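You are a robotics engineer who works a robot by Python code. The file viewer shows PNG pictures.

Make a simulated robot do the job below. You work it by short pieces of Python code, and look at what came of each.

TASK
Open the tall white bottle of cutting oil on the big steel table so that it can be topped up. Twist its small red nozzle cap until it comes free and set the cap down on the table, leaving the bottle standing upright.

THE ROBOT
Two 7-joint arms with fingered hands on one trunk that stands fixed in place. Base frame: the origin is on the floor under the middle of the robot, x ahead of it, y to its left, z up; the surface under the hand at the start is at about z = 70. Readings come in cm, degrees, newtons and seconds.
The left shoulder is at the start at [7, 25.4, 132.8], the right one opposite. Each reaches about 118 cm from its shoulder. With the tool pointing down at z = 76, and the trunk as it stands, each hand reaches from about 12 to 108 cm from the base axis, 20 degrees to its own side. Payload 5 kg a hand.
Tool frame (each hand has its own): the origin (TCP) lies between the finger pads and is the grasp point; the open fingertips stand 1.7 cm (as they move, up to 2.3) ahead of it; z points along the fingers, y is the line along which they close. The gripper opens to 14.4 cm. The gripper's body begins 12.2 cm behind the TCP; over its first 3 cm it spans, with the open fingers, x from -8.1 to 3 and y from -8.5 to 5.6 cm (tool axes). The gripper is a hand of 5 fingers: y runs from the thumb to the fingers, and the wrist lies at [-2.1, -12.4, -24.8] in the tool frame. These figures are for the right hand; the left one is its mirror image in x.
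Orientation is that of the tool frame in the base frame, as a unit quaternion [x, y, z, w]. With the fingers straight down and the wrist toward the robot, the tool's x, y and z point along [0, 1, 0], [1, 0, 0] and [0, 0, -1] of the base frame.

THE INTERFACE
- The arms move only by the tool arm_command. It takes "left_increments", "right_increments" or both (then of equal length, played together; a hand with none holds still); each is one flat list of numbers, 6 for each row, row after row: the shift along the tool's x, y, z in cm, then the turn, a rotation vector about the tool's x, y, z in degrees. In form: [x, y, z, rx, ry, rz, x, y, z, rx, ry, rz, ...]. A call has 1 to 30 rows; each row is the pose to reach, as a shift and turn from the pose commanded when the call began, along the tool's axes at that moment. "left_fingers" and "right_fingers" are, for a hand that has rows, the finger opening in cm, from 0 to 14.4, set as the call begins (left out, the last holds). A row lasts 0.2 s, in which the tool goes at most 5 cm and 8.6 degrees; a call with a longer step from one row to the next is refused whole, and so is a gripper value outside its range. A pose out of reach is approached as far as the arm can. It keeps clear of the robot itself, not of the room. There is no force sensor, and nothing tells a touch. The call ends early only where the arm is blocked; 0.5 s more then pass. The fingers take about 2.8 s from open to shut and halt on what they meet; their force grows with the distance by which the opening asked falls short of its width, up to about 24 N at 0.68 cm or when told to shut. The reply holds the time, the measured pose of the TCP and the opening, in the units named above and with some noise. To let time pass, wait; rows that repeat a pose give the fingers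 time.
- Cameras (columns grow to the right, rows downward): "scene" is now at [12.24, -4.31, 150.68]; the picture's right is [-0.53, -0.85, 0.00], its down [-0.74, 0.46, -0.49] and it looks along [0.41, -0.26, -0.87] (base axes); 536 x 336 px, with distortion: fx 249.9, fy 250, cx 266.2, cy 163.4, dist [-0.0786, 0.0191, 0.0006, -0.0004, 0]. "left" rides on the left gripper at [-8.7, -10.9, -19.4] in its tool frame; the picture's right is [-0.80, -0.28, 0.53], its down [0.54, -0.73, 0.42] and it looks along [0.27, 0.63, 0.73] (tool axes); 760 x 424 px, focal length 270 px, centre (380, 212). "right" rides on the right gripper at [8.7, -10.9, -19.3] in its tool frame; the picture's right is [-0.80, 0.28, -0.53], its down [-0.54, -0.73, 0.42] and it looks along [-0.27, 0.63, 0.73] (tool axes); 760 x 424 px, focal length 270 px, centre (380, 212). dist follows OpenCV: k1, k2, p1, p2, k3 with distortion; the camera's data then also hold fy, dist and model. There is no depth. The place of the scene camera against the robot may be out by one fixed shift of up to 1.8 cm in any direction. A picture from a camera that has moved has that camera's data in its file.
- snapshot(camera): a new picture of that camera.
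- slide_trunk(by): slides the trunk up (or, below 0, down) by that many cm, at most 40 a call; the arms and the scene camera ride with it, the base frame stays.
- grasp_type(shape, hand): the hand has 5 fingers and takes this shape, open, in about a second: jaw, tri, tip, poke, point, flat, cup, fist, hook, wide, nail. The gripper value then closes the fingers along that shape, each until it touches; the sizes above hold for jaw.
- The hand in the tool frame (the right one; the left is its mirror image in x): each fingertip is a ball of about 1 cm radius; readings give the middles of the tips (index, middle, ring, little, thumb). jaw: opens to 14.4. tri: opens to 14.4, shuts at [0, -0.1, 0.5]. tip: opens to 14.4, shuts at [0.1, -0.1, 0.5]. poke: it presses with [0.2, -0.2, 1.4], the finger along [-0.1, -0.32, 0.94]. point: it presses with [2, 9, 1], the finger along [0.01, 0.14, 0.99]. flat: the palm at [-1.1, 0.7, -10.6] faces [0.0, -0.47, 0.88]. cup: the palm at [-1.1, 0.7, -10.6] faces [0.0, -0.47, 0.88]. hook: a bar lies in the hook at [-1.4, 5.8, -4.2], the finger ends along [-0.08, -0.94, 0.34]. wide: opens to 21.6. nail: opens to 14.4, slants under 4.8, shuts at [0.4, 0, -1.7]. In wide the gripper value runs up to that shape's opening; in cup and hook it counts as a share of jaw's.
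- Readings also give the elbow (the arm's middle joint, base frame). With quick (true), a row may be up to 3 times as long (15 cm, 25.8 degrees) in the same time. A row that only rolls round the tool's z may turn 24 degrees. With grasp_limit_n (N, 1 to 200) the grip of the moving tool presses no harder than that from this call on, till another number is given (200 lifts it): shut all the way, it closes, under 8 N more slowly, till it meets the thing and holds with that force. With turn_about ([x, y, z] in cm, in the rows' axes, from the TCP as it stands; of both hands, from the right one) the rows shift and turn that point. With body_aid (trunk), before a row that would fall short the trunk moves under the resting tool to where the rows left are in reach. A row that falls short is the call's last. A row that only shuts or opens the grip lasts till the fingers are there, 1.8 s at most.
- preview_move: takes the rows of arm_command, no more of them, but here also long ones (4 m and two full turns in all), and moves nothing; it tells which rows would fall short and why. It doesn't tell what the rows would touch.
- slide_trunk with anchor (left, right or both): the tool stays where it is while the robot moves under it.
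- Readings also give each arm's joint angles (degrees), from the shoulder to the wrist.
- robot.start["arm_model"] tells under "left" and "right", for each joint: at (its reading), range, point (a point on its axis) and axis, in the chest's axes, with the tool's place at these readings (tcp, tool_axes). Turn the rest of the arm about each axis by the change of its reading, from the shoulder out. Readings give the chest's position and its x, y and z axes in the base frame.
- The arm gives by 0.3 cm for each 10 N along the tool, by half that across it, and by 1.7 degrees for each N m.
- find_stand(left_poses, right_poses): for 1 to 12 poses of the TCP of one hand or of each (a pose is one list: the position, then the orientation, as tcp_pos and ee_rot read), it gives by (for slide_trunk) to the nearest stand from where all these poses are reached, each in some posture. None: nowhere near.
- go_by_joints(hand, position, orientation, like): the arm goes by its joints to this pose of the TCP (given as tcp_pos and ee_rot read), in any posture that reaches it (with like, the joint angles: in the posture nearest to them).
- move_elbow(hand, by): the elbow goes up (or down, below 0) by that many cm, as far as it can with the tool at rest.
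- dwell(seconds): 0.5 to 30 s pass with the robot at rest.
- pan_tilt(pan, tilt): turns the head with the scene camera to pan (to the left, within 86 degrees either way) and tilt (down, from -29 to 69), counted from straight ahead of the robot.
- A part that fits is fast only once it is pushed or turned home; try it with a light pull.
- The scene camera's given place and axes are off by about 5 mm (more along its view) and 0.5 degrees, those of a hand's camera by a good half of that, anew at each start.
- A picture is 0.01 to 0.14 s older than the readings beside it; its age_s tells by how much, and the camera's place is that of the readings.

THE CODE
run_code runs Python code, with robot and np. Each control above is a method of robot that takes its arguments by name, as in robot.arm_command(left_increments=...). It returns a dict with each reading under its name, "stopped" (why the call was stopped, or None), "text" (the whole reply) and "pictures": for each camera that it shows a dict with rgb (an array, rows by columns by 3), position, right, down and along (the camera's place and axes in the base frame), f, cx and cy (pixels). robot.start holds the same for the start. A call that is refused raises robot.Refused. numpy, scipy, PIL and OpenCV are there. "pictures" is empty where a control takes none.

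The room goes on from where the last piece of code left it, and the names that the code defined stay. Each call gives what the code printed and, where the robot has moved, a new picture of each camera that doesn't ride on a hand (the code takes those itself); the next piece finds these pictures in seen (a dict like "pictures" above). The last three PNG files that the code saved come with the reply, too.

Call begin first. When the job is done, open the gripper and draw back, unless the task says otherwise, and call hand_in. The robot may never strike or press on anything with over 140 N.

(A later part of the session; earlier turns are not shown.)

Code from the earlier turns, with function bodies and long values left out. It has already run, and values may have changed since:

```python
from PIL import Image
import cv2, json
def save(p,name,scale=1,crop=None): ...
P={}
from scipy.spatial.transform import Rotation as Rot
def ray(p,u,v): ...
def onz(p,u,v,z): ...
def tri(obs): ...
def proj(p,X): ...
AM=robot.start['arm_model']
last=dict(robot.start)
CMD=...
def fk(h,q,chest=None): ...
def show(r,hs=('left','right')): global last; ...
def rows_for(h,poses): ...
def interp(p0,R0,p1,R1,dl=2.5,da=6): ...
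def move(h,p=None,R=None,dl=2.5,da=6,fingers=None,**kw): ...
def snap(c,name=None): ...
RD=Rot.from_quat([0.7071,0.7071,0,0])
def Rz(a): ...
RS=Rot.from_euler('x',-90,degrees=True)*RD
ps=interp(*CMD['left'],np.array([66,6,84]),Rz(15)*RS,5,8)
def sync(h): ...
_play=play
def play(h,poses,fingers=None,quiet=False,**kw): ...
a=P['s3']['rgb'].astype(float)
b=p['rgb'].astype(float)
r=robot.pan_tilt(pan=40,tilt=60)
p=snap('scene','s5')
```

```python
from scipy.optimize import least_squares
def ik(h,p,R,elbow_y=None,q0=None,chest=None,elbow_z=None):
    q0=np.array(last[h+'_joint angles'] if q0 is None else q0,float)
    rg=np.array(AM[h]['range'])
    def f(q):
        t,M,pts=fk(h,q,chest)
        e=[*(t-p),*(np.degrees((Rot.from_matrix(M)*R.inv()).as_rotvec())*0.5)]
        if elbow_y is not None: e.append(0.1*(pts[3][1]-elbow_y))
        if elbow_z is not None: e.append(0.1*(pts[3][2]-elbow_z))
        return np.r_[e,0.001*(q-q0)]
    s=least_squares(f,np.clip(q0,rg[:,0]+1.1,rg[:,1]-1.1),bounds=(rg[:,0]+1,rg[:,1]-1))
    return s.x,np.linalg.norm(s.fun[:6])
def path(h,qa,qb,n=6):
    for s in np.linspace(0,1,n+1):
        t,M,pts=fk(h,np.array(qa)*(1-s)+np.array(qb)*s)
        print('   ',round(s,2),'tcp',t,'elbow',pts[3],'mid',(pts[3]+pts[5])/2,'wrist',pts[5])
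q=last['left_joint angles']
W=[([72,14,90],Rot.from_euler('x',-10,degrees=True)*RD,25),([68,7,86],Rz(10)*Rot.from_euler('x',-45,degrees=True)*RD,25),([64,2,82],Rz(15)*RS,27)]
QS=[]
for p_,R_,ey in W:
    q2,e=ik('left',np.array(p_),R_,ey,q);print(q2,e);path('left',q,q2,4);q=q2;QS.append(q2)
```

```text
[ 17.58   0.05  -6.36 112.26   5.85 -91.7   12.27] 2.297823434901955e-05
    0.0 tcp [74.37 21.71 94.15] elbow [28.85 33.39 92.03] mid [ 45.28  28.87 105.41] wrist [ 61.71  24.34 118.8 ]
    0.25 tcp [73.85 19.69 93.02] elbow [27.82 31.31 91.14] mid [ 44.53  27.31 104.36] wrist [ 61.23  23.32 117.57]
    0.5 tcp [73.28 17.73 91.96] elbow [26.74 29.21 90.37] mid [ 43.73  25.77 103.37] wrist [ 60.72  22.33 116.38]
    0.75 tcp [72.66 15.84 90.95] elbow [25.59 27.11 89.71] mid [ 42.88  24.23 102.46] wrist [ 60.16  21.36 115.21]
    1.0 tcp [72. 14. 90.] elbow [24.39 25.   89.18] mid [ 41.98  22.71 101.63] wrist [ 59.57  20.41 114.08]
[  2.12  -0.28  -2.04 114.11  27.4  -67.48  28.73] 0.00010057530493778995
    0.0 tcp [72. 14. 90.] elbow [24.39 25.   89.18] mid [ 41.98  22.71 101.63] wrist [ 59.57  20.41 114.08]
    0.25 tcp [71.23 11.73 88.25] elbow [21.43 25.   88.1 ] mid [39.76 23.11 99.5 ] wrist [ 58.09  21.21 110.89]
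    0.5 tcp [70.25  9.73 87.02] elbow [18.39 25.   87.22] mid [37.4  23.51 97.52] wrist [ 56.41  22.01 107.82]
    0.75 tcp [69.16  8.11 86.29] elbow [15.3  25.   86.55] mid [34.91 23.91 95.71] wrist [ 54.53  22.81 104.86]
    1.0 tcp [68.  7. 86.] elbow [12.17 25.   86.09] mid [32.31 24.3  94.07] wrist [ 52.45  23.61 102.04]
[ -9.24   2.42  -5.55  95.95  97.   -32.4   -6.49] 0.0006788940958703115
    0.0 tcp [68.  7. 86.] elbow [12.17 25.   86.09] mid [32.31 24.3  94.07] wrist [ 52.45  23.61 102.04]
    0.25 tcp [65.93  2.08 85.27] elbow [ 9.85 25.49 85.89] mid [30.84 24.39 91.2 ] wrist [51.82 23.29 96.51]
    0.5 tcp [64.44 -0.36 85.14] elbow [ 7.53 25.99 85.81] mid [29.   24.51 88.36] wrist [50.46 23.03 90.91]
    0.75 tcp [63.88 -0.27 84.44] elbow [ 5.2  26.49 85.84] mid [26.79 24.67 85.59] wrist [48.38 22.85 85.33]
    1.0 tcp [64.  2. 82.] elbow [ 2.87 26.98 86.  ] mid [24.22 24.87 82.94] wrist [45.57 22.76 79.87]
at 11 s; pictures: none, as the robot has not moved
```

```python
def goj(h,p,R,like):
    r=robot.go_by_joints(hand=h,position=[float(x) for x in p],orientation=[float(x) for x in R.as_quat()],like=[float(x) for x in like])
    CMD[h]=[np.array(p,float),R]
    show(r,(h,))
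    if r['stopped']: print(r['text']);sync(h)
    return r
robot.pan_tilt(pan=0,tilt=52)
r=goj('left',W[0][0],W[0][1],QS[0])
print(r['text'])
```

```text
t 12.9 stopped stopped (left hand): the arm was blocked; the commanded pose is now the measured one chest [0.73, -0.2, 132.69]
  left [74.77 21.09 93.74] err [2.77 7.09 3.74] rot err [ 8.38 -0.03 -0.32] open 14.36 elbow [29.01, 33.38, 91.8] q [23.9, 10.7, -9.6, 111.5, 9.6, -95.9, 13.9]
time_s: 12.9
left_tcp_pos: [74.77, 21.09, 93.74]
left_ee_rot: [0.709, 0.705, -0.01, 0.01]
left_opening: 14.36
left_shape: jaw
left_fingertips: [[-0.94, 8.18, 0.51], [1.58, 8.18, 0.62], [3.89, 8.34, -0.03], [6.06, 8.01, -2.7], [-0.01, -8.3, 0.35]]
left_joint angles: [23.9, 10.7, -9.6, 111.5, 9.6, -95.9, 13.9]
left_elbow: [29.01, 33.38, 91.8]
right_tcp_pos: [69.75, -49.38, 102.94]
right_ee_rot: [0.707, 0.708, 0.0, -0.001]
right_opening: 14.39
right_shape: jaw
right_fingertips: [[0.96, 8.03, 0.54], [-1.54, 8.22, 0.59], [-3.93, 8.31, 0.0], [-6.02, 8.02, -2.55], [0.02, -8.29, 0.36]]
right_joint angles: [29.1, 70.3, -23.4, 112.1, 58.2, -70.3, 30.4]
right_elbow: [17.72, -69.05, 119.49]
trunk travel left (down, up): [-42.5, 51.5]
chest position: [0.73, -0.2, 132.69]
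chest axes: [[1.0, 0.0, -0.0049], [0.0, 1.0, 0.0024], [0.0049, -0.0024, 1.0]]
head pan, tilt: [0.0, 52.0]
stopped (left hand): the arm was blocked; the commanded pose is now the measured one
time_s: 12.9
left_tcp_pos: [74.77, 21.09, 93.74]
left_ee_rot: [0.709, 0.705, -0.01, 0.01]
left_opening: 14.36
left_shape: jaw
left_fingertips: [[-0.94, 8.18, 0.51], [1.58, 8.18, 0.62], [3.89, 8.34, -0.03], [6.06, 8.01, -2.7], [-0.01, -8.3, 0.35]]
left_joint angles: [23.9, 10.7, -9.6, 111.5, 9.6, -95.9, 13.9]
left_elbow: [29.01, 33.38, 91.8]
right_tcp_pos: [69.75, -49.38, 102.94]
right_ee_rot: [0.707, 0.708, 0.0, -0.001]
right_opening: 14.39
right_shape: jaw
right_fingertips: [[0.96, 8.03, 0.54], [-1.54, 8.22, 0.59], [-3.93, 8.31, 0.0], [-6.02, 8.02, -2.55], [0.02, -8.29, 0.36]]
right_joint angles: [29.1, 70.3, -23.4, 112.1, 58.2, -70.3, 30.4]
right_elbow: [17.72, -69.05, 119.49]
trunk travel left (down, up): [-42.5, 51.5]
chest position: [0.73, -0.2, 132.69]
chest axes: [[1.0, 0.0, -0.0049], [0.0, 1.0, 0.0024], [0.0049, -0.0024, 1.0]]
head pan, tilt: [0.0, 52.0]
stopped (left hand): the arm was blocked; the commanded pose is now the measured one
at 13 s; pictures: scene
```

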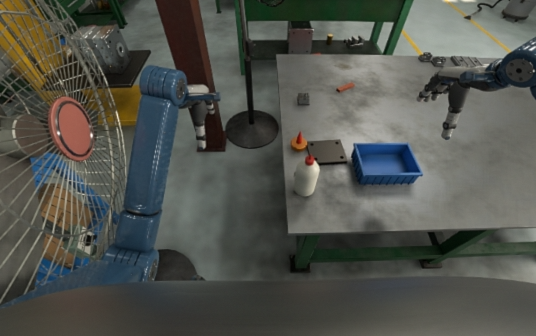

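```python
p=snap('scene','e0');print(proj(p,last['left_elbow']))
save(p,'a.png',7,(20,170,230,310))
r=robot.pan_tilt(pan=60,tilt=35)
p=snap('scene','e1');print(proj(p,last['left_elbow']),p['position'])
save(p,'b.png',3)
r=robot.pan_tilt(pan=25,tilt=30)
p=snap('scene','e2');print(proj(p,last['left_elbow']),p['position'])
save(p,'c.png',3)
show(r)
```

```text
[[122.77 271.96]]
[[280.65 301.19]] [ 11.04   8.78 154.88]
[[174.71 354.85]] [ 15.65   4.21 155.75]
t 16.0 stopped None chest [0.74, -0.2, 132.69]
  left [74.77 21.09 93.73] err [ 0.    0.   -0.01] rot err [0. 0. 0.] open 14.36 elbow [28.83, 33.62, 91.94] q [23.9, 10.7, -9.6, 111.5, 9.6, -95.9, 13.9]
  right [ 69.75 -49.37 102.92] err [ 0.   -0.01 -0.04] rot err [0.08 0.08 0.08] open 14.39 elbow [17.72, -69.05, 119.49] q [29.1, 70.3, -23.4, 112.0, 58.2, -70.3, 30.4]
at 16 s; pictures: scene, a.png, b.png, c.png
```

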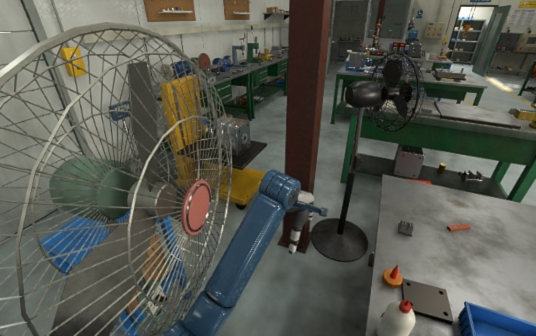

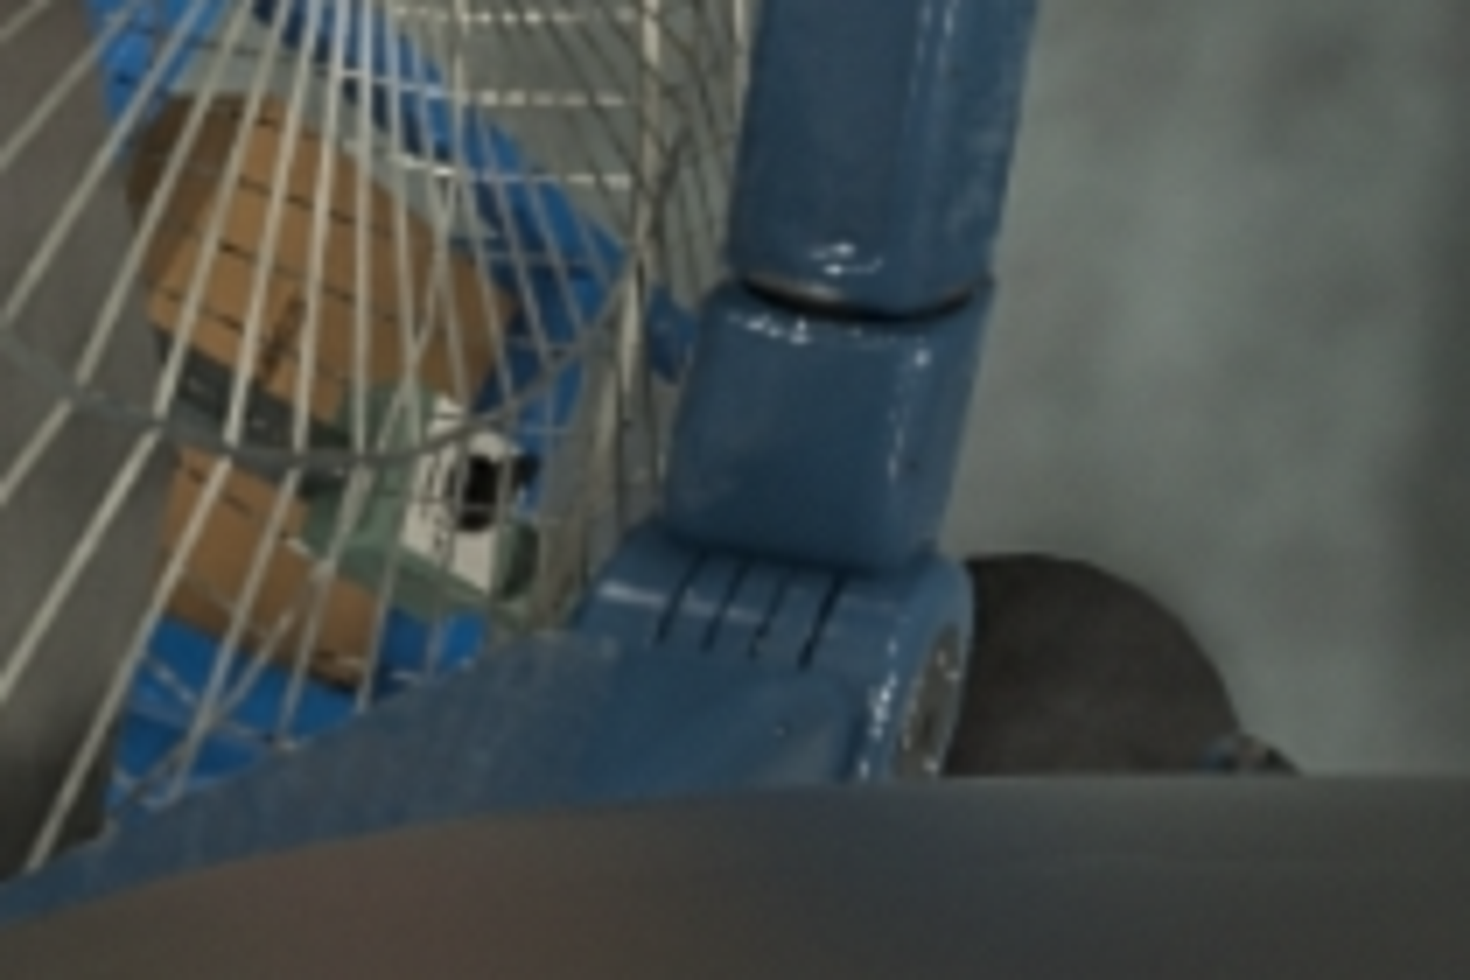

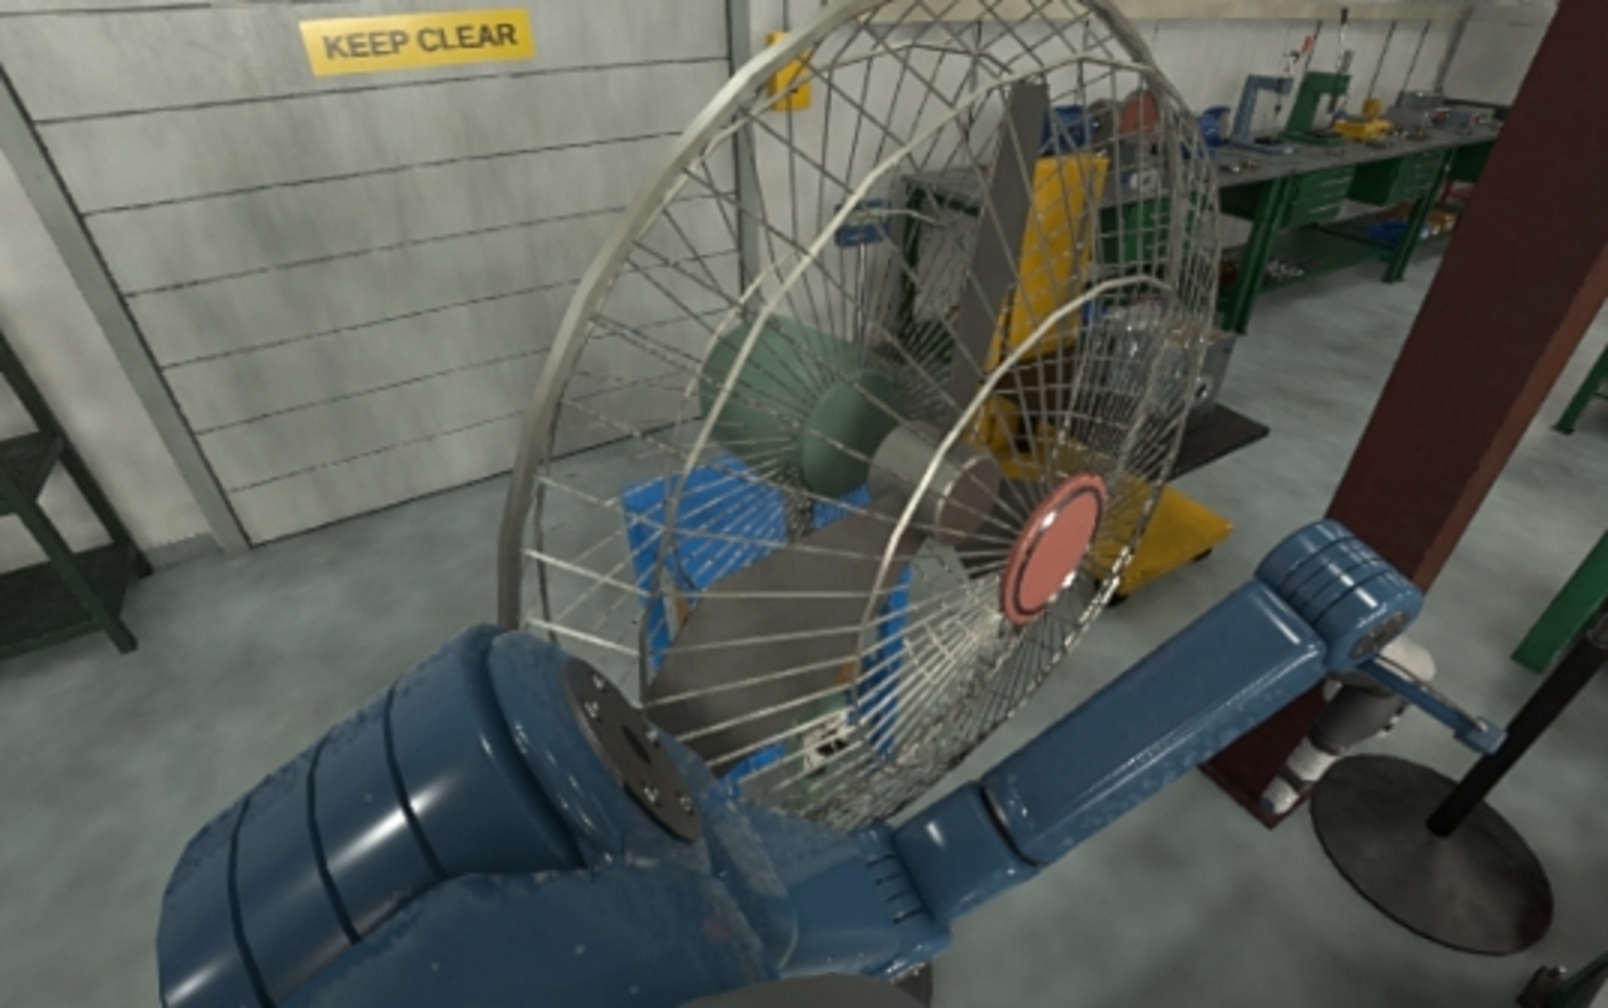

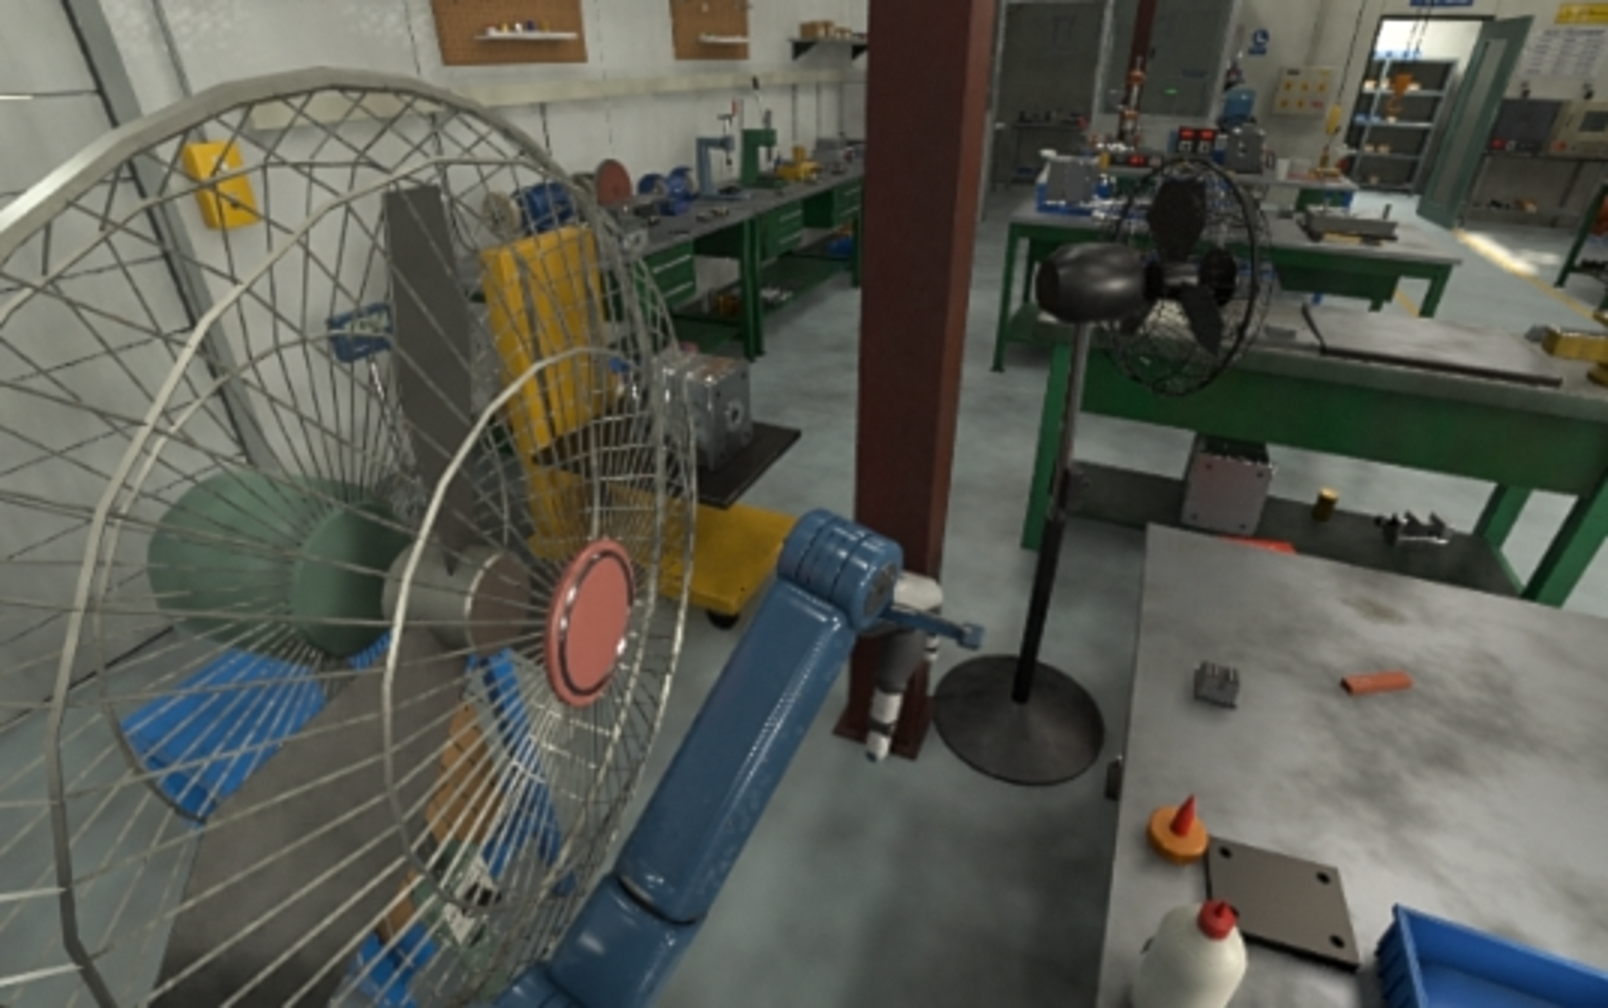

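```python
r=move('right',[62,-35,114],Rz(85)*RD,dl=3,da=7)
p=snap('right','f0');save(p,'a.png',2)
print(p['position'],proj(p,last['left_elbow'])*2)
show(last)
```

```text
t 19.1 stopped None chest [0.73, -0.18, 132.7]
  right [ 61.84 -35.02 113.93] err [-0.16 -0.02 -0.07] rot err [0.23 0.1  0.07] open 14.39 elbow [28.5, -64.47, 117.92] q [48.4, 58.1, -25.7, 106.0, 104.3, -95.5, -43.9]
[ 52.26 -45.3  133.37] [[572.05   6.51]]
t 19.1 stopped None chest [0.73, -0.18, 132.7]
  left [74.77 21.06 93.73] err [ 0.   -0.03 -0.01] rot err [ 0.08 -0.08  0.  ] open 14.36 elbow [28.84, 33.5, 92.22] q [23.9, 10.7, -9.7, 111.5, 9.6, -95.9, 13.9]
  right [ 61.84 -35.02 113.93] err [-0.16 -0.02 -0.07] rot err [0.23 0.1  0.07] open 14.39 elbow [28.5, -64.47, 117.92] q [48.4, 58.1, -25.7, 106.0, 104.3, -95.5, -43.9]
at 19 s; pictures: scene, a.png
```

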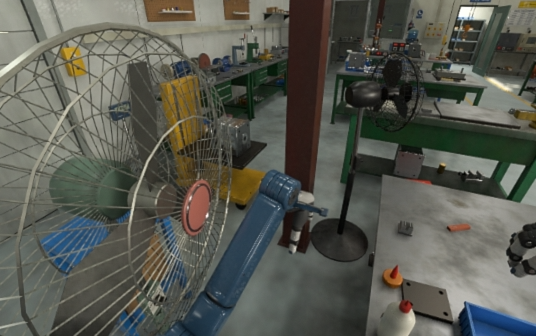

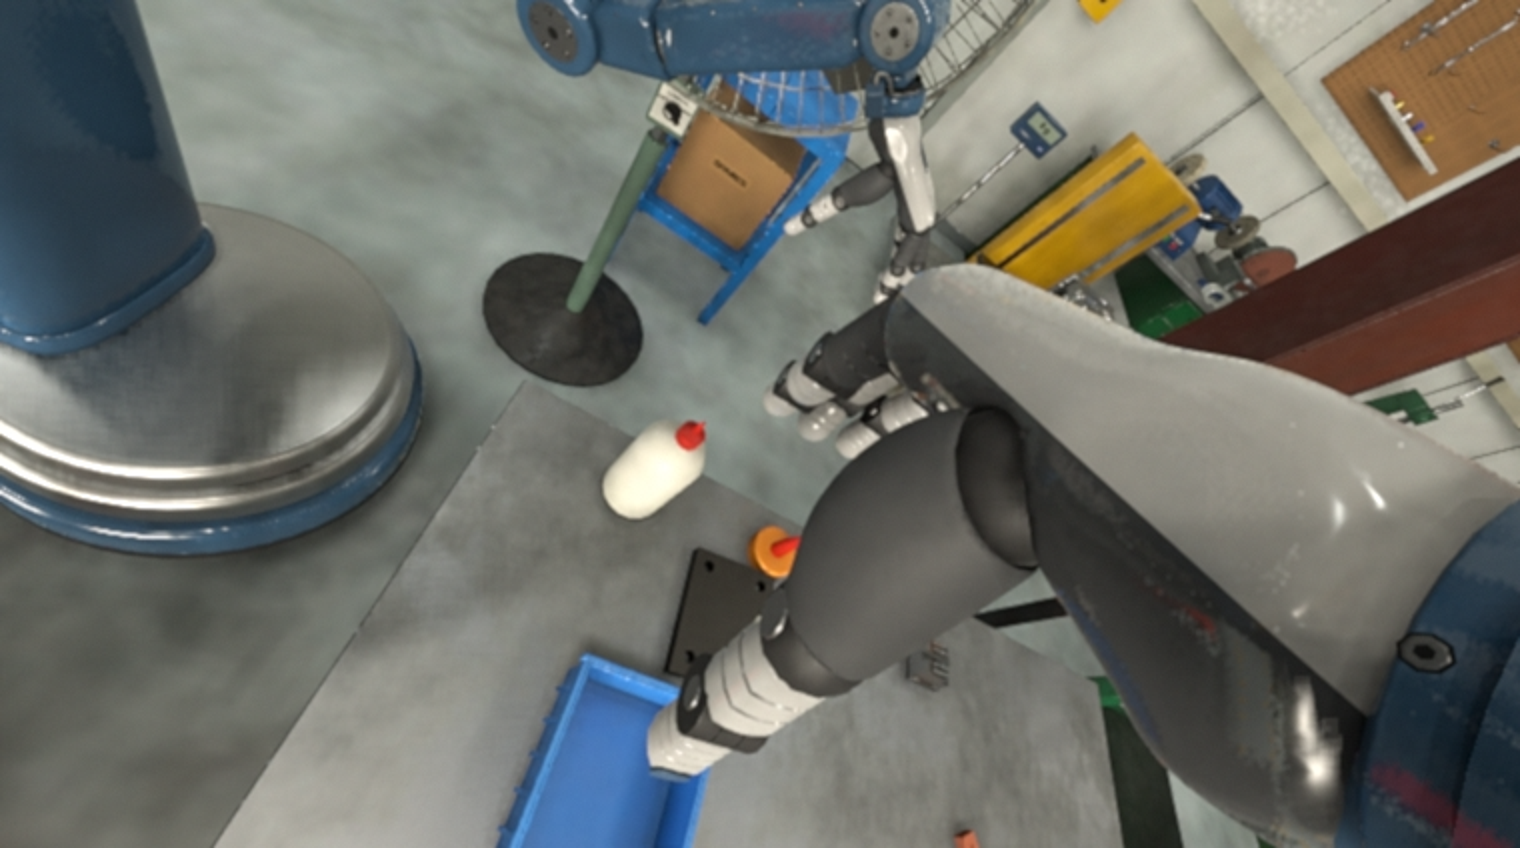

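```python
print('pole foot',onz(P['f0'],575/2,305/2,3))
r=move('right',[66,-30,118],Rot.from_euler('x',28,degrees=True)*Rz(85)*RD,dl=3,da=7)
p=snap('right','f1');save(p,'a.png',2)
print(p['position'],proj(p,last['left_elbow'])*2)
```

```text
pole foot [41.68 66.11  3.  ]
t 21.1 stopped None chest [0.76, -0.18, 132.69]
  right [ 65.93 -29.96 117.88] err [-0.07  0.04 -0.12] rot err [-0.19  0.27  0.11] open 14.39 elbow [29.78, -61.14, 112.74] q [42.6, 51.2, -16.6, 96.5, 118.8, -86.9, -49.4]
[ 56.28 -48.04 130.47] [[413.13 252.23]]
at 21 s; pictures: scene, a.png
```

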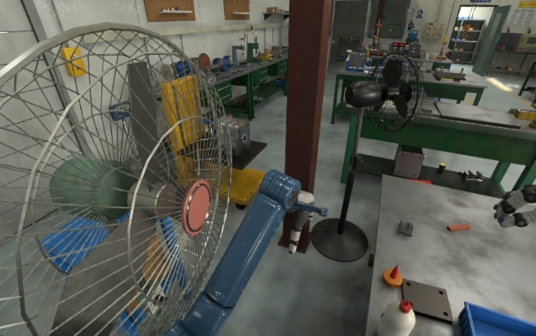

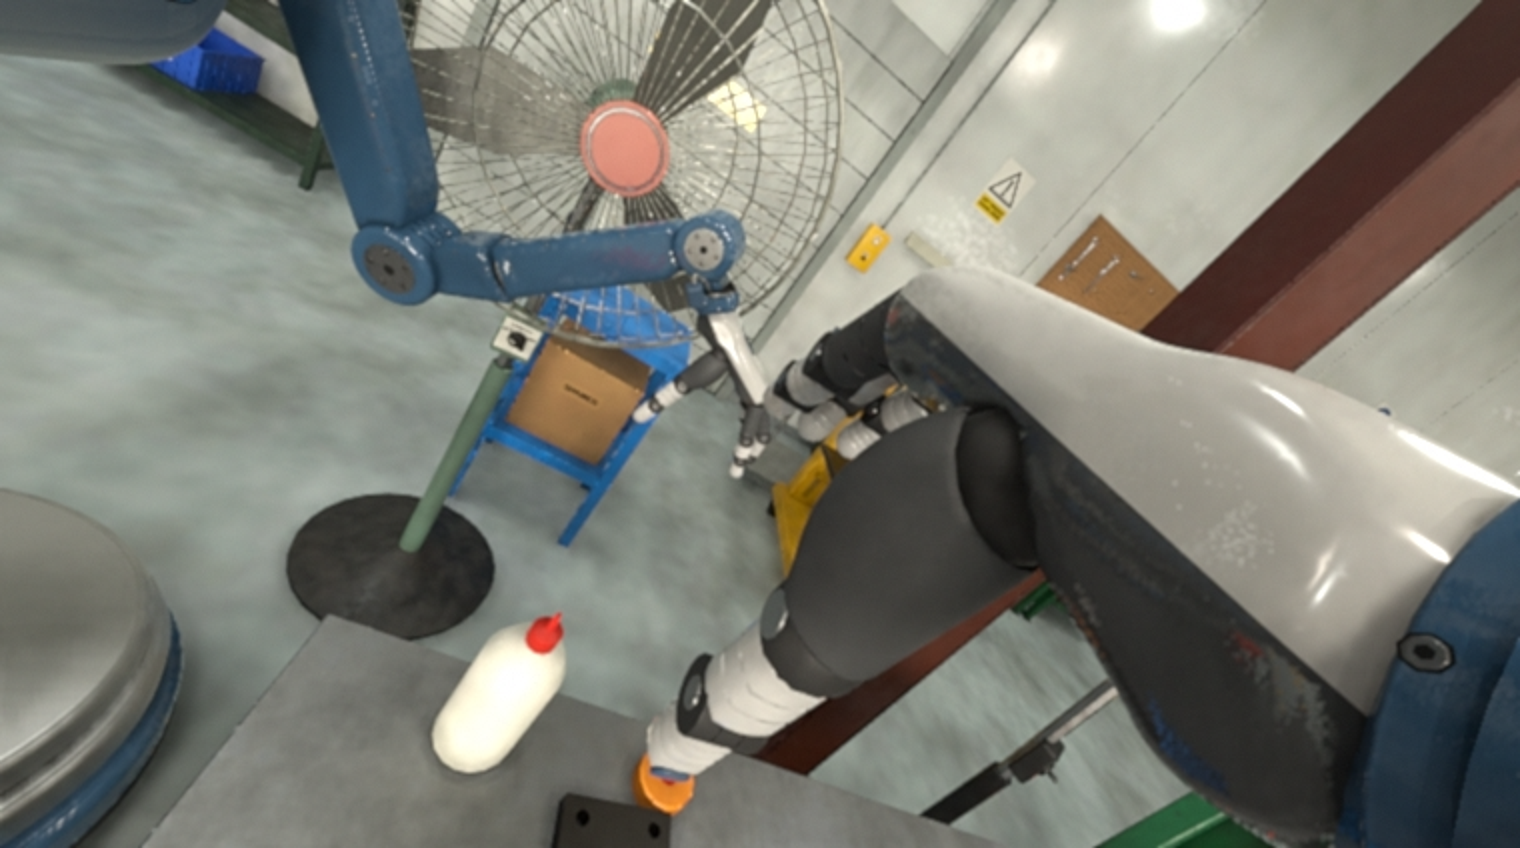

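```python
hub,e=tri([(P['s2'],139/3,540/3),(P['s3'],922/3,448/3),(P['f1'],625/2,148/2),(P['e1'],1054/3,549/3),(P['e2'],590/3,622/3)]);print('hub',hub,e)
rim={'f1':[(843/2,100/2),(823/2,5/2),(825/2,200/2),(780/2,280/2),(640/2,345/2),(560/2,334/2),(700/2,335/2)],
 'e1':[(508/3,600/3),(520/3,470/3),(578/3,300/3),(700/3,125/3),(840/3,10/3),(1150/3,60/3),(1215/3,220/3)],
 'e2':[(10/3,220/3),(150/3,120/3),(330/3,75/3),(480/3,105/3),(600/3,215/3)]}
def circ(x,n=400):
    c=x[:3];N=Rot.from_euler('zx',x[3:5],degrees=True);a=np.linspace(0,2*np.pi,n)
    return c+N.apply(np.stack([np.cos(a),0*a,np.sin(a)],1))*x[5],N.apply([0,1,0])
def f(x):
    C,nn=circ(x,2000);e=[]
    for k,pts in rim.items():
        for u,v in pts:
            o,d=ray(P[k],u,v);w=C-o;e.append(np.min(np.linalg.norm(w-np.outer(w@d,d),axis=1)))
    w=x[:3]-hub;e+=list(0.5*(w-nn*(w@nn)))
    return e
s=least_squares(f,[45,45,123,0,0,33],diff_step=None,x_scale=1,method='lm');print(s.x,s.fun)
print('box',tri([(P['f1'],516/2,338/2),(P['f0'],673/2,112/2),(P['e0'],20+480/7,170+490/7)]))
print('tip',tri([(P['f1'],559/2,613/2),(P['f0'],703/2,423/2),(P['s2'],260+34.3,150+37.5),(P['s5'],1338/3,540/3),(P['s3'],1512/3,965/3)]))
print('cap',tri([(P['f1'],544/2,635/2),(P['f0'],690/2,436/2),(P['s2'],260+33.8,150+43.2),(P['s5'],1318/3,555/3),(P['s3'],1490/3,975/3)]))
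```

```text
hub [ 46.9   35.45 120.79] [0.48, 0.31, 0.28, 0.38, 0.18]
[ 44.28  42.27 121.94   6.98  -4.47  33.61] [ 0.05  0.52  0.41  0.04  0.1   0.11  0.21  0.1   0.05  0.02  0.05  0.15
  0.14  0.76  0.07  0.29  0.37  0.38  0.52 -0.89 -0.04  0.84]
box (array([42.8 , 57.67, 75.34]), [0.32, 0.51, 0.27])
tip (array([ 64.7 , -14.23,  91.65]), [0.12, 0.19, 0.24, 0.38, 0.2])
cap (array([ 64.77, -14.28,  88.64]), [0.2, 0.19, 0.27, 0.32, 0.43])
at 21 s; pictures: none, as the robot has not moved
```

```python
r=robot.slide_trunk(by=-4);CMD['left'][0]=CMD['left'][0]+[0,0,-4];CMD['right'][0]=CMD['right'][0]+[0,0,-4]
show(r)
p=snap('right');save(p,'a.png',2)
```

```text
t 22.2 stopped None chest [0.58, -0.13, 128.83]
  left [74.81 21.21 89.85] err [0.04 0.12 0.11] rot err [ 0.08 -0.08  0.  ] open 14.36 elbow [29.25, 33.25, 87.86] q [24.0, 10.6, -9.7, 111.5, 9.5, -95.9, 13.9]
  right [ 65.75 -29.9  114.02] err [-0.25  0.1   0.02] rot err [-0.06  0.18 -0.04] open 14.39 elbow [29.92, -61.29, 109.11] q [42.5, 51.5, -16.9, 96.5, 119.1, -86.6, -49.7]
at 22 s; pictures: scene, a.png
```

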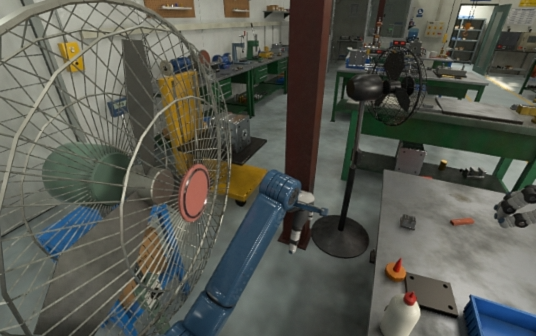

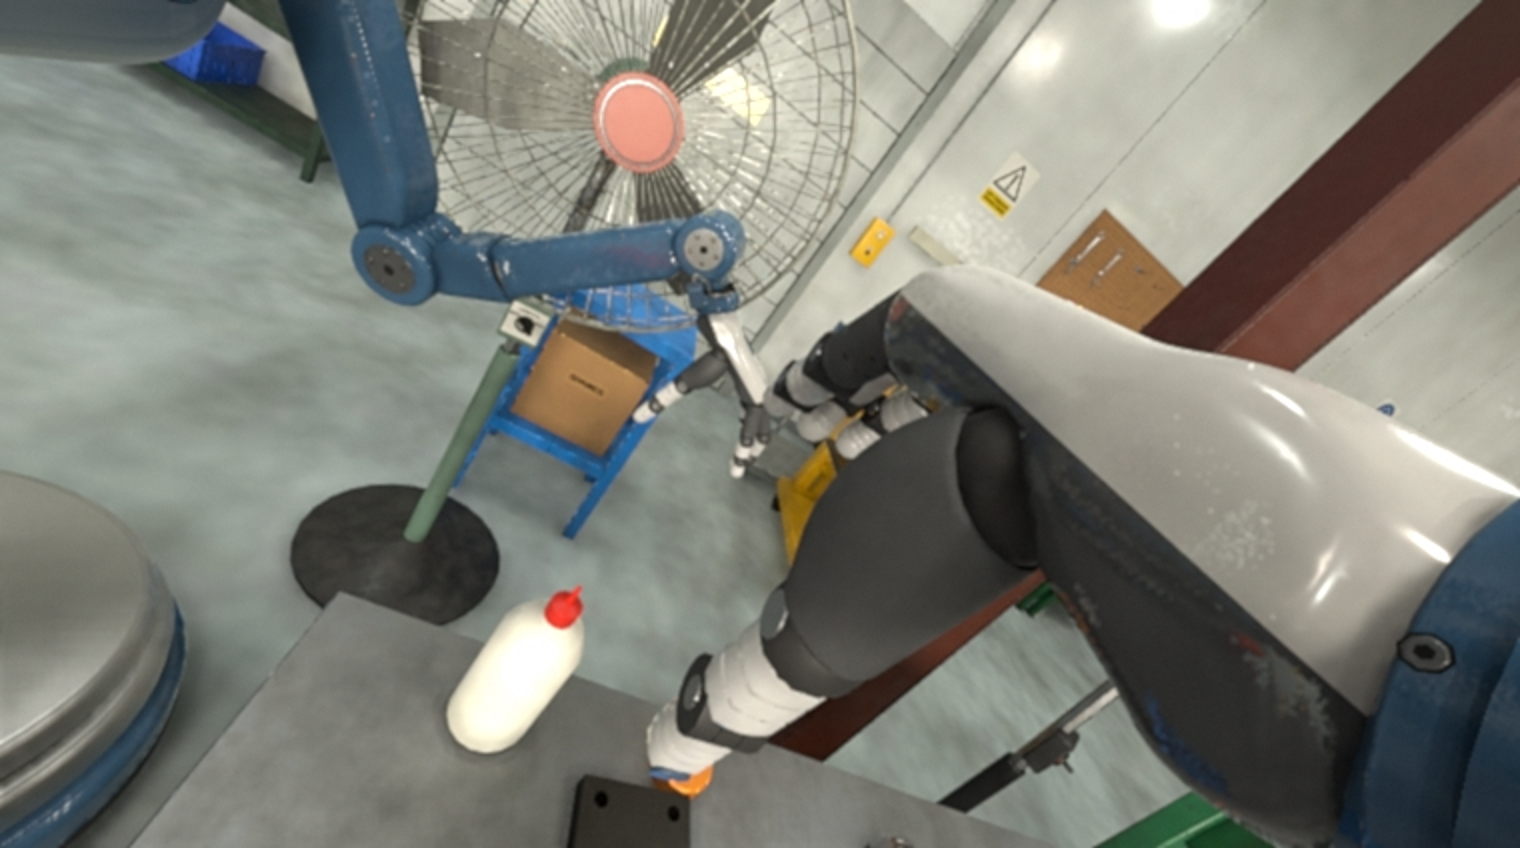

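```python
def slide(by,anchor=None):
    z0=last['chest position'][2]
    r=robot.slide_trunk(by=by,**({'anchor':anchor} if anchor else {}))
    for h in ('left','right'):
        if anchor not in (h,'both'): CMD[h][0]=CMD[h][0]+[0,0,by]
    show(r)
    if r['stopped']: print(r['text']);sync('left');sync('right')
    return r
r=slide(-6)
if not r['stopped']: r=slide(-10,'right')
p=snap('right','f2');save(p,'a.png',2)
```

```text
t 23.5 stopped None chest [0.61, -0.21, 123.01]
  left [74.85 21.24 83.84] err [0.08 0.15 0.1 ] rot err [ 0.08 -0.08  0.16] open 14.36 elbow [28.92, 33.49, 82.34] q [23.9, 10.6, -9.7, 111.4, 9.4, -95.7, 13.9]
  right [ 65.86 -29.83 108.1 ] err [-0.14  0.17  0.1 ] rot err [-0.06  0.18 -0.04] open 14.39 elbow [29.8, -61.22, 103.53] q [42.5, 51.6, -17.0, 96.5, 119.2, -86.5, -49.9]
t 25.7 stopped None chest [0.57, -0.11, 112.74]
  left [74.78 21.21 73.79] err [0.01 0.12 0.05] rot err [ 0.08 -0.08  0.16] open 14.36 elbow [29.19, 33.37, 72.06] q [24.2, 10.6, -9.7, 111.4, 9.5, -96.0, 14.0]
  right [ 65.85 -29.82 108.09] err [-0.15  0.18  0.09] rot err [-0.06  0.18 -0.04] open 14.39 elbow [33.52, -60.98, 97.53] q [53.8, 50.9, -18.2, 94.6, 121.1, -90.4, -41.6]
at 26 s; pictures: scene, a.png
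```

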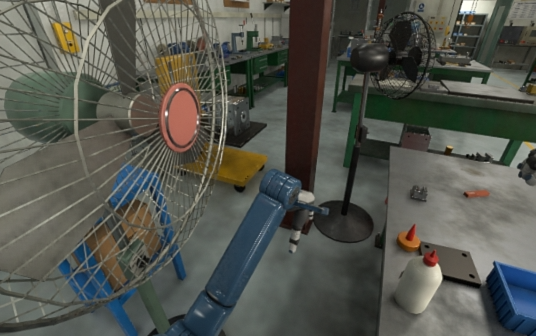

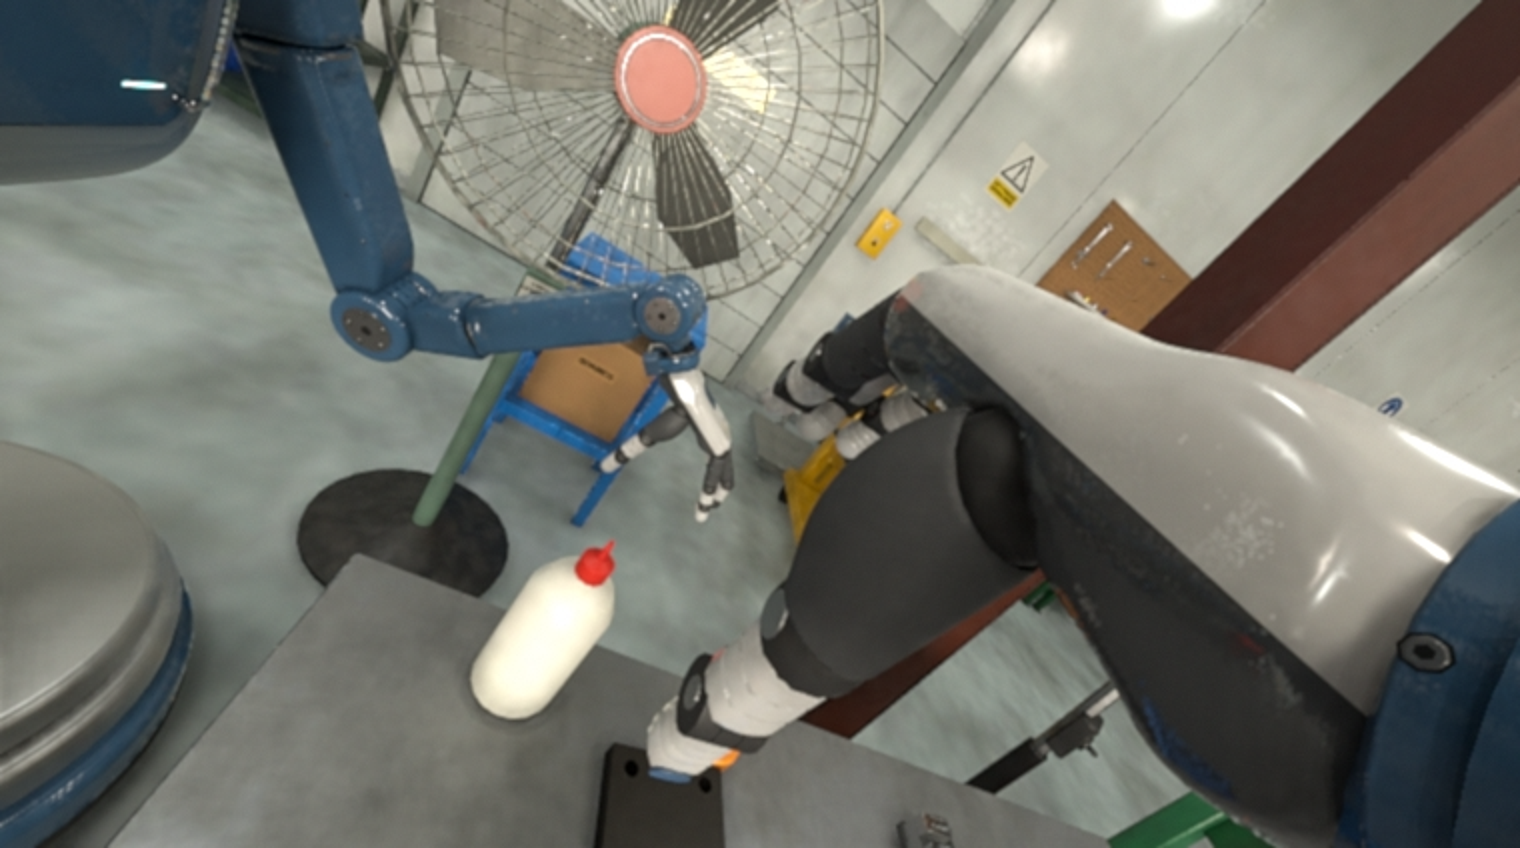

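```python
r=slide(-10,'right')
if not r['stopped']:
    r=move('left',CMD['left'][0]+[0,-2,1],Rot.from_euler('x',-5,degrees=True)*RD,dl=1.5,da=4)
    r=move('left',CMD['left'][0]+[-1,-2,1],Rot.from_euler('x',-11,degrees=True)*RD,dl=1.5,da=4)
```

```text
t 27.9 stopped None chest [0.58, -0.12, 102.72]
  left [74.74 21.16 63.83] err [-0.03  0.07  0.09] rot err [ 0.08 -0.08  0.16] open 14.36 elbow [28.99, 33.51, 61.99] q [24.1, 10.6, -9.7, 111.4, 9.5, -96.0, 13.9]
  right [ 65.89 -29.96 107.93] err [-0.11  0.04 -0.07] rot err [-0.06  0.18 -0.04] open 14.39 elbow [37.45, -59.65, 92.91] q [66.1, 48.5, -20.2, 89.8, 122.2, -94.9, -34.8]
t 29.4 stopped None chest [0.5, -0.21, 102.58]
  left [74.8  19.23 65.01] err [0.03 0.14 0.27] rot err [-0.19  0.    0.08] open 14.36 elbow [29.96, 34.03, 62.64] q [25.2, 11.9, -11.3, 111.7, 13.1, -96.1, 18.6]
t 30.2 stopped None chest [0.49, -0.21, 102.62]
  left [73.85 17.29 65.76] err [0.08 0.2  0.02] rot err [ 0.21 -0.39  0.2 ] open 14.36 elbow [29.17, 35.41, 62.53] q [24.5, 13.1, -11.5, 113.5, 18.2, -94.8, 23.4]
at 30 s; pictures: scene
```

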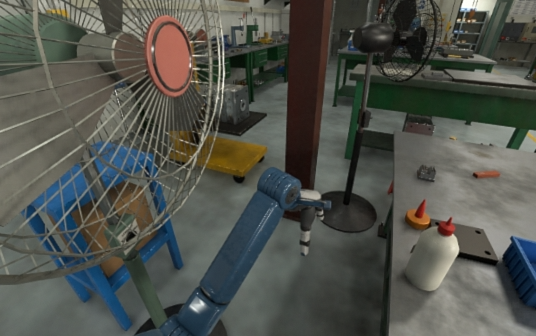

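```python
WL=np.array([2.1,-12.4,-24.8])
p0,R0=CMD['left'];w0=p0+R0.apply(WL)
R1=Rz(15)*RS;p1=np.array([61,3,81.]);w1=p1+R1.apply(WL);print(w0,w1)
seq=interp(w0,R0,w1,R1,2,5)
seq=[(w-R.apply(WL),R) for w,R in seq]
for i in range(0,len(seq),4):
    r=play('left',seq[i:i+4])
    if r['stopped'] or r['left_elbow'][1]>46 or r['left_elbow'][2]>72: break
p=snap('left','l1');save(p,'a.png',2)
```

```text
[61.37 23.88 89.68] [42.6  23.75 78.9 ]
t 31.5 stopped None chest [0.53, 0.0, 102.88]
  left [70.94 10.62 67.25] err [0.12 0.05 0.22] rot err [ 0.13 -0.29  0.4 ] open 14.36 elbow [24.59, 35.36, 60.4] q [18.2, 12.7, -10.6, 119.2, 26.3, -85.5, 36.4]
t 32.8 stopped None chest [0.5, 0.02, 102.88]
  left [68.02  5.73 70.49] err [0.06 0.04 0.26] rot err [-0.08 -0.15  0.37] open 14.36 elbow [19.76, 35.49, 58.68] q [11.5, 13.1, -10.4, 124.2, 33.2, -72.8, 48.1]
t 34.0 stopped None chest [0.47, -0.12, 102.7]
  left [64.98  3.22 74.73] err [-0.04  0.26  0.01] rot err [-0.13 -0.28  0.46] open 14.36 elbow [13.65, 35.22, 57.46] q [4.3, 12.7, -9.5, 128.6, 38.5, -58.6, 56.6]
t 35.3 stopped None chest [0.44, -0.13, 102.75]
  left [61.87  2.73 80.04] err [0.02 0.05 0.29] rot err [-0.03 -0.38  0.67] open 14.36 elbow [8.44, 35.4, 56.77] q [-2.7, 13.3, -9.8, 132.3, 42.9, -42.5, 64.8]
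t 36.0 stopped None chest [0.46, -0.13, 102.75]
  left [61.07  2.99 81.12] err [ 0.07 -0.01  0.12] rot err [-0.16 -0.08  0.45] open 14.36 elbow [6.8, 34.78, 56.77] q [-4.7, 12.3, -9.1, 133.1, 45.0, -39.4, 65.0]
at 36 s; pictures: scene, a.png
```

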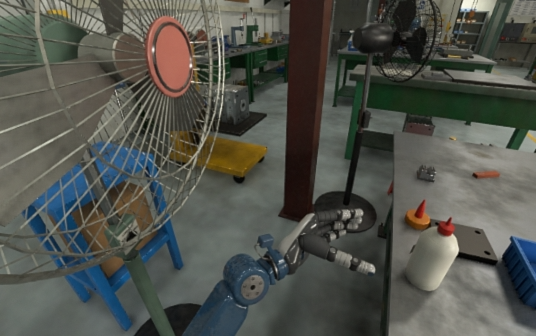

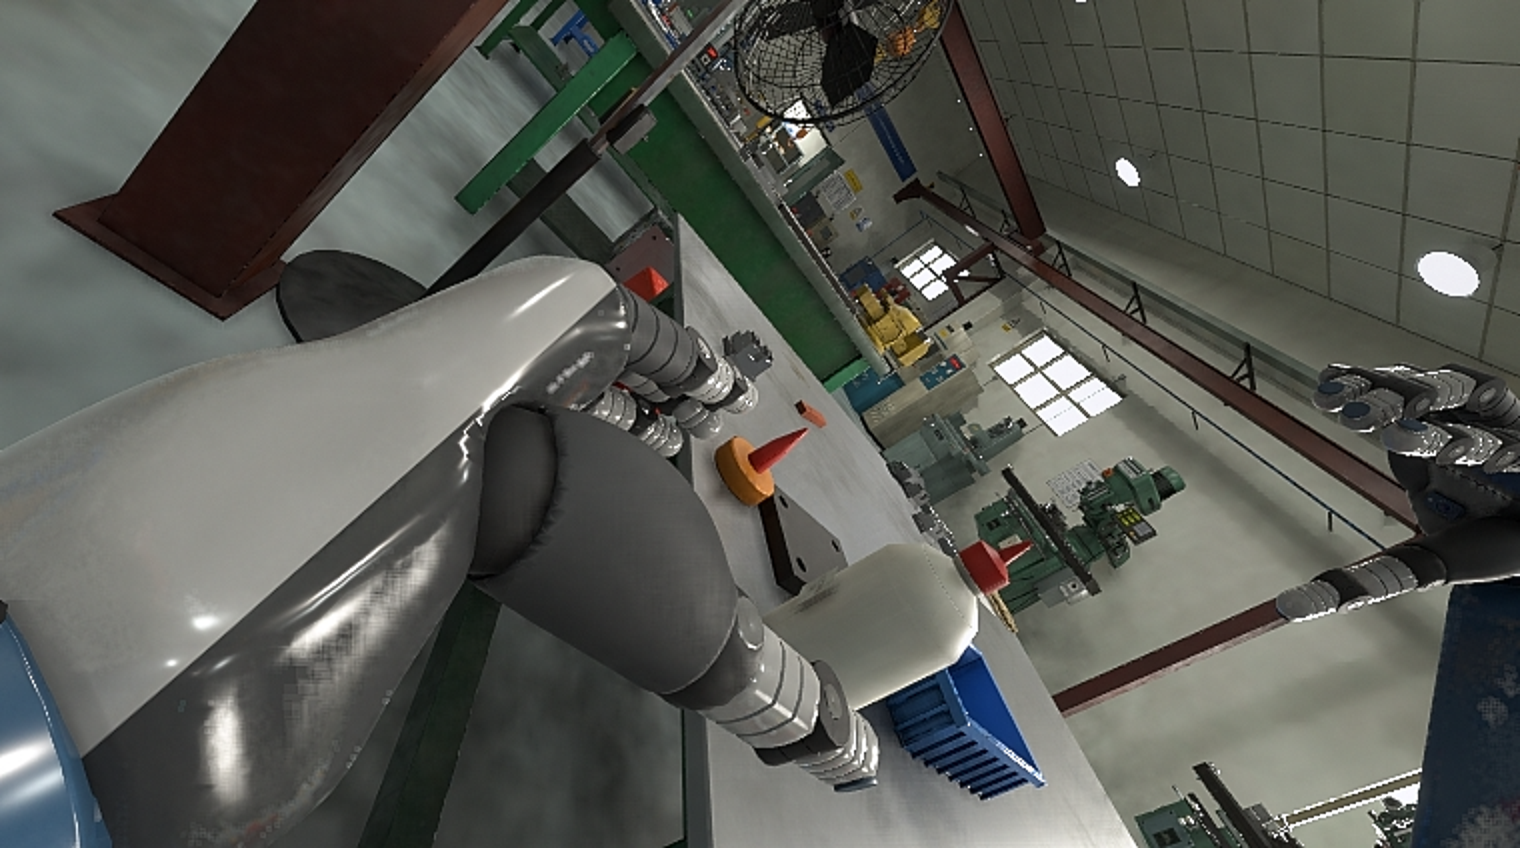

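```python
from PIL import ImageDraw
def rect(p,c,w=7,zlo=68,zhi=94,s=36,grid=True,gain=1):
    c=np.array(c[:2],float);d=c-np.array(p['position'][:2]);d/=np.linalg.norm(d);rt=np.array([d[1],-d[0]])
    us=np.arange(-w,w,1/s);zs=np.arange(zhi,zlo,-1/s);U,Z=np.meshgrid(us,zs)
    X=np.stack([c[0]+U*rt[0],c[1]+U*rt[1],Z],-1).reshape(-1,3)
    uv=proj(p,X).reshape(*U.shape,2).astype(np.float32)
    im=cv2.remap(np.clip(p['rgb'].astype(float)*gain,0,255).astype(np.uint8),uv[...,0],uv[...,1],cv2.INTER_CUBIC)
    im=Image.fromarray(im);D=ImageDraw.Draw(im)
    if grid:
        for z in range(int(np.ceil(zlo)),int(zhi)+1):
            y=(zhi-z)*s;D.line([(0,y),(12,y)],fill=(255,255,0));D.text((14,y-5),str(z),fill=(255,255,0))
            for u in range(-int(w),int(w)+1):
                x=(u+w)*s;D.ellipse([x-1,y-1,x+1,y+1],fill=(0,255,255) if u else (255,0,255))
        D.text((40,2),'right=%.2f,%.2f'%tuple(rt),fill=(255,255,0))
    return im
def cat(ims,name):
    W=sum(i.width for i in ims);H=max(i.height for i in ims);o=Image.new('RGB',(W,H));x=0
    for i in ims:o.paste(i,(x,0));x+=i.width
    o.save(name)
robot.pan_tilt(pan=-12,tilt=35)
snap('scene','s6');snap('right','r1')
B=np.array([64.75,-14.25])
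cat([rect(P[k],B) for k in('l1','s6','r1')],'a.png')
for k in('l1','s6','r1'):print(P[k]['position'])
```

```text
[45.42 18.62 89.82]
[ 15.89  -2.35 124.88]
[ 56.27 -48.1  120.49]
at 37 s; pictures: scene, a.png
```

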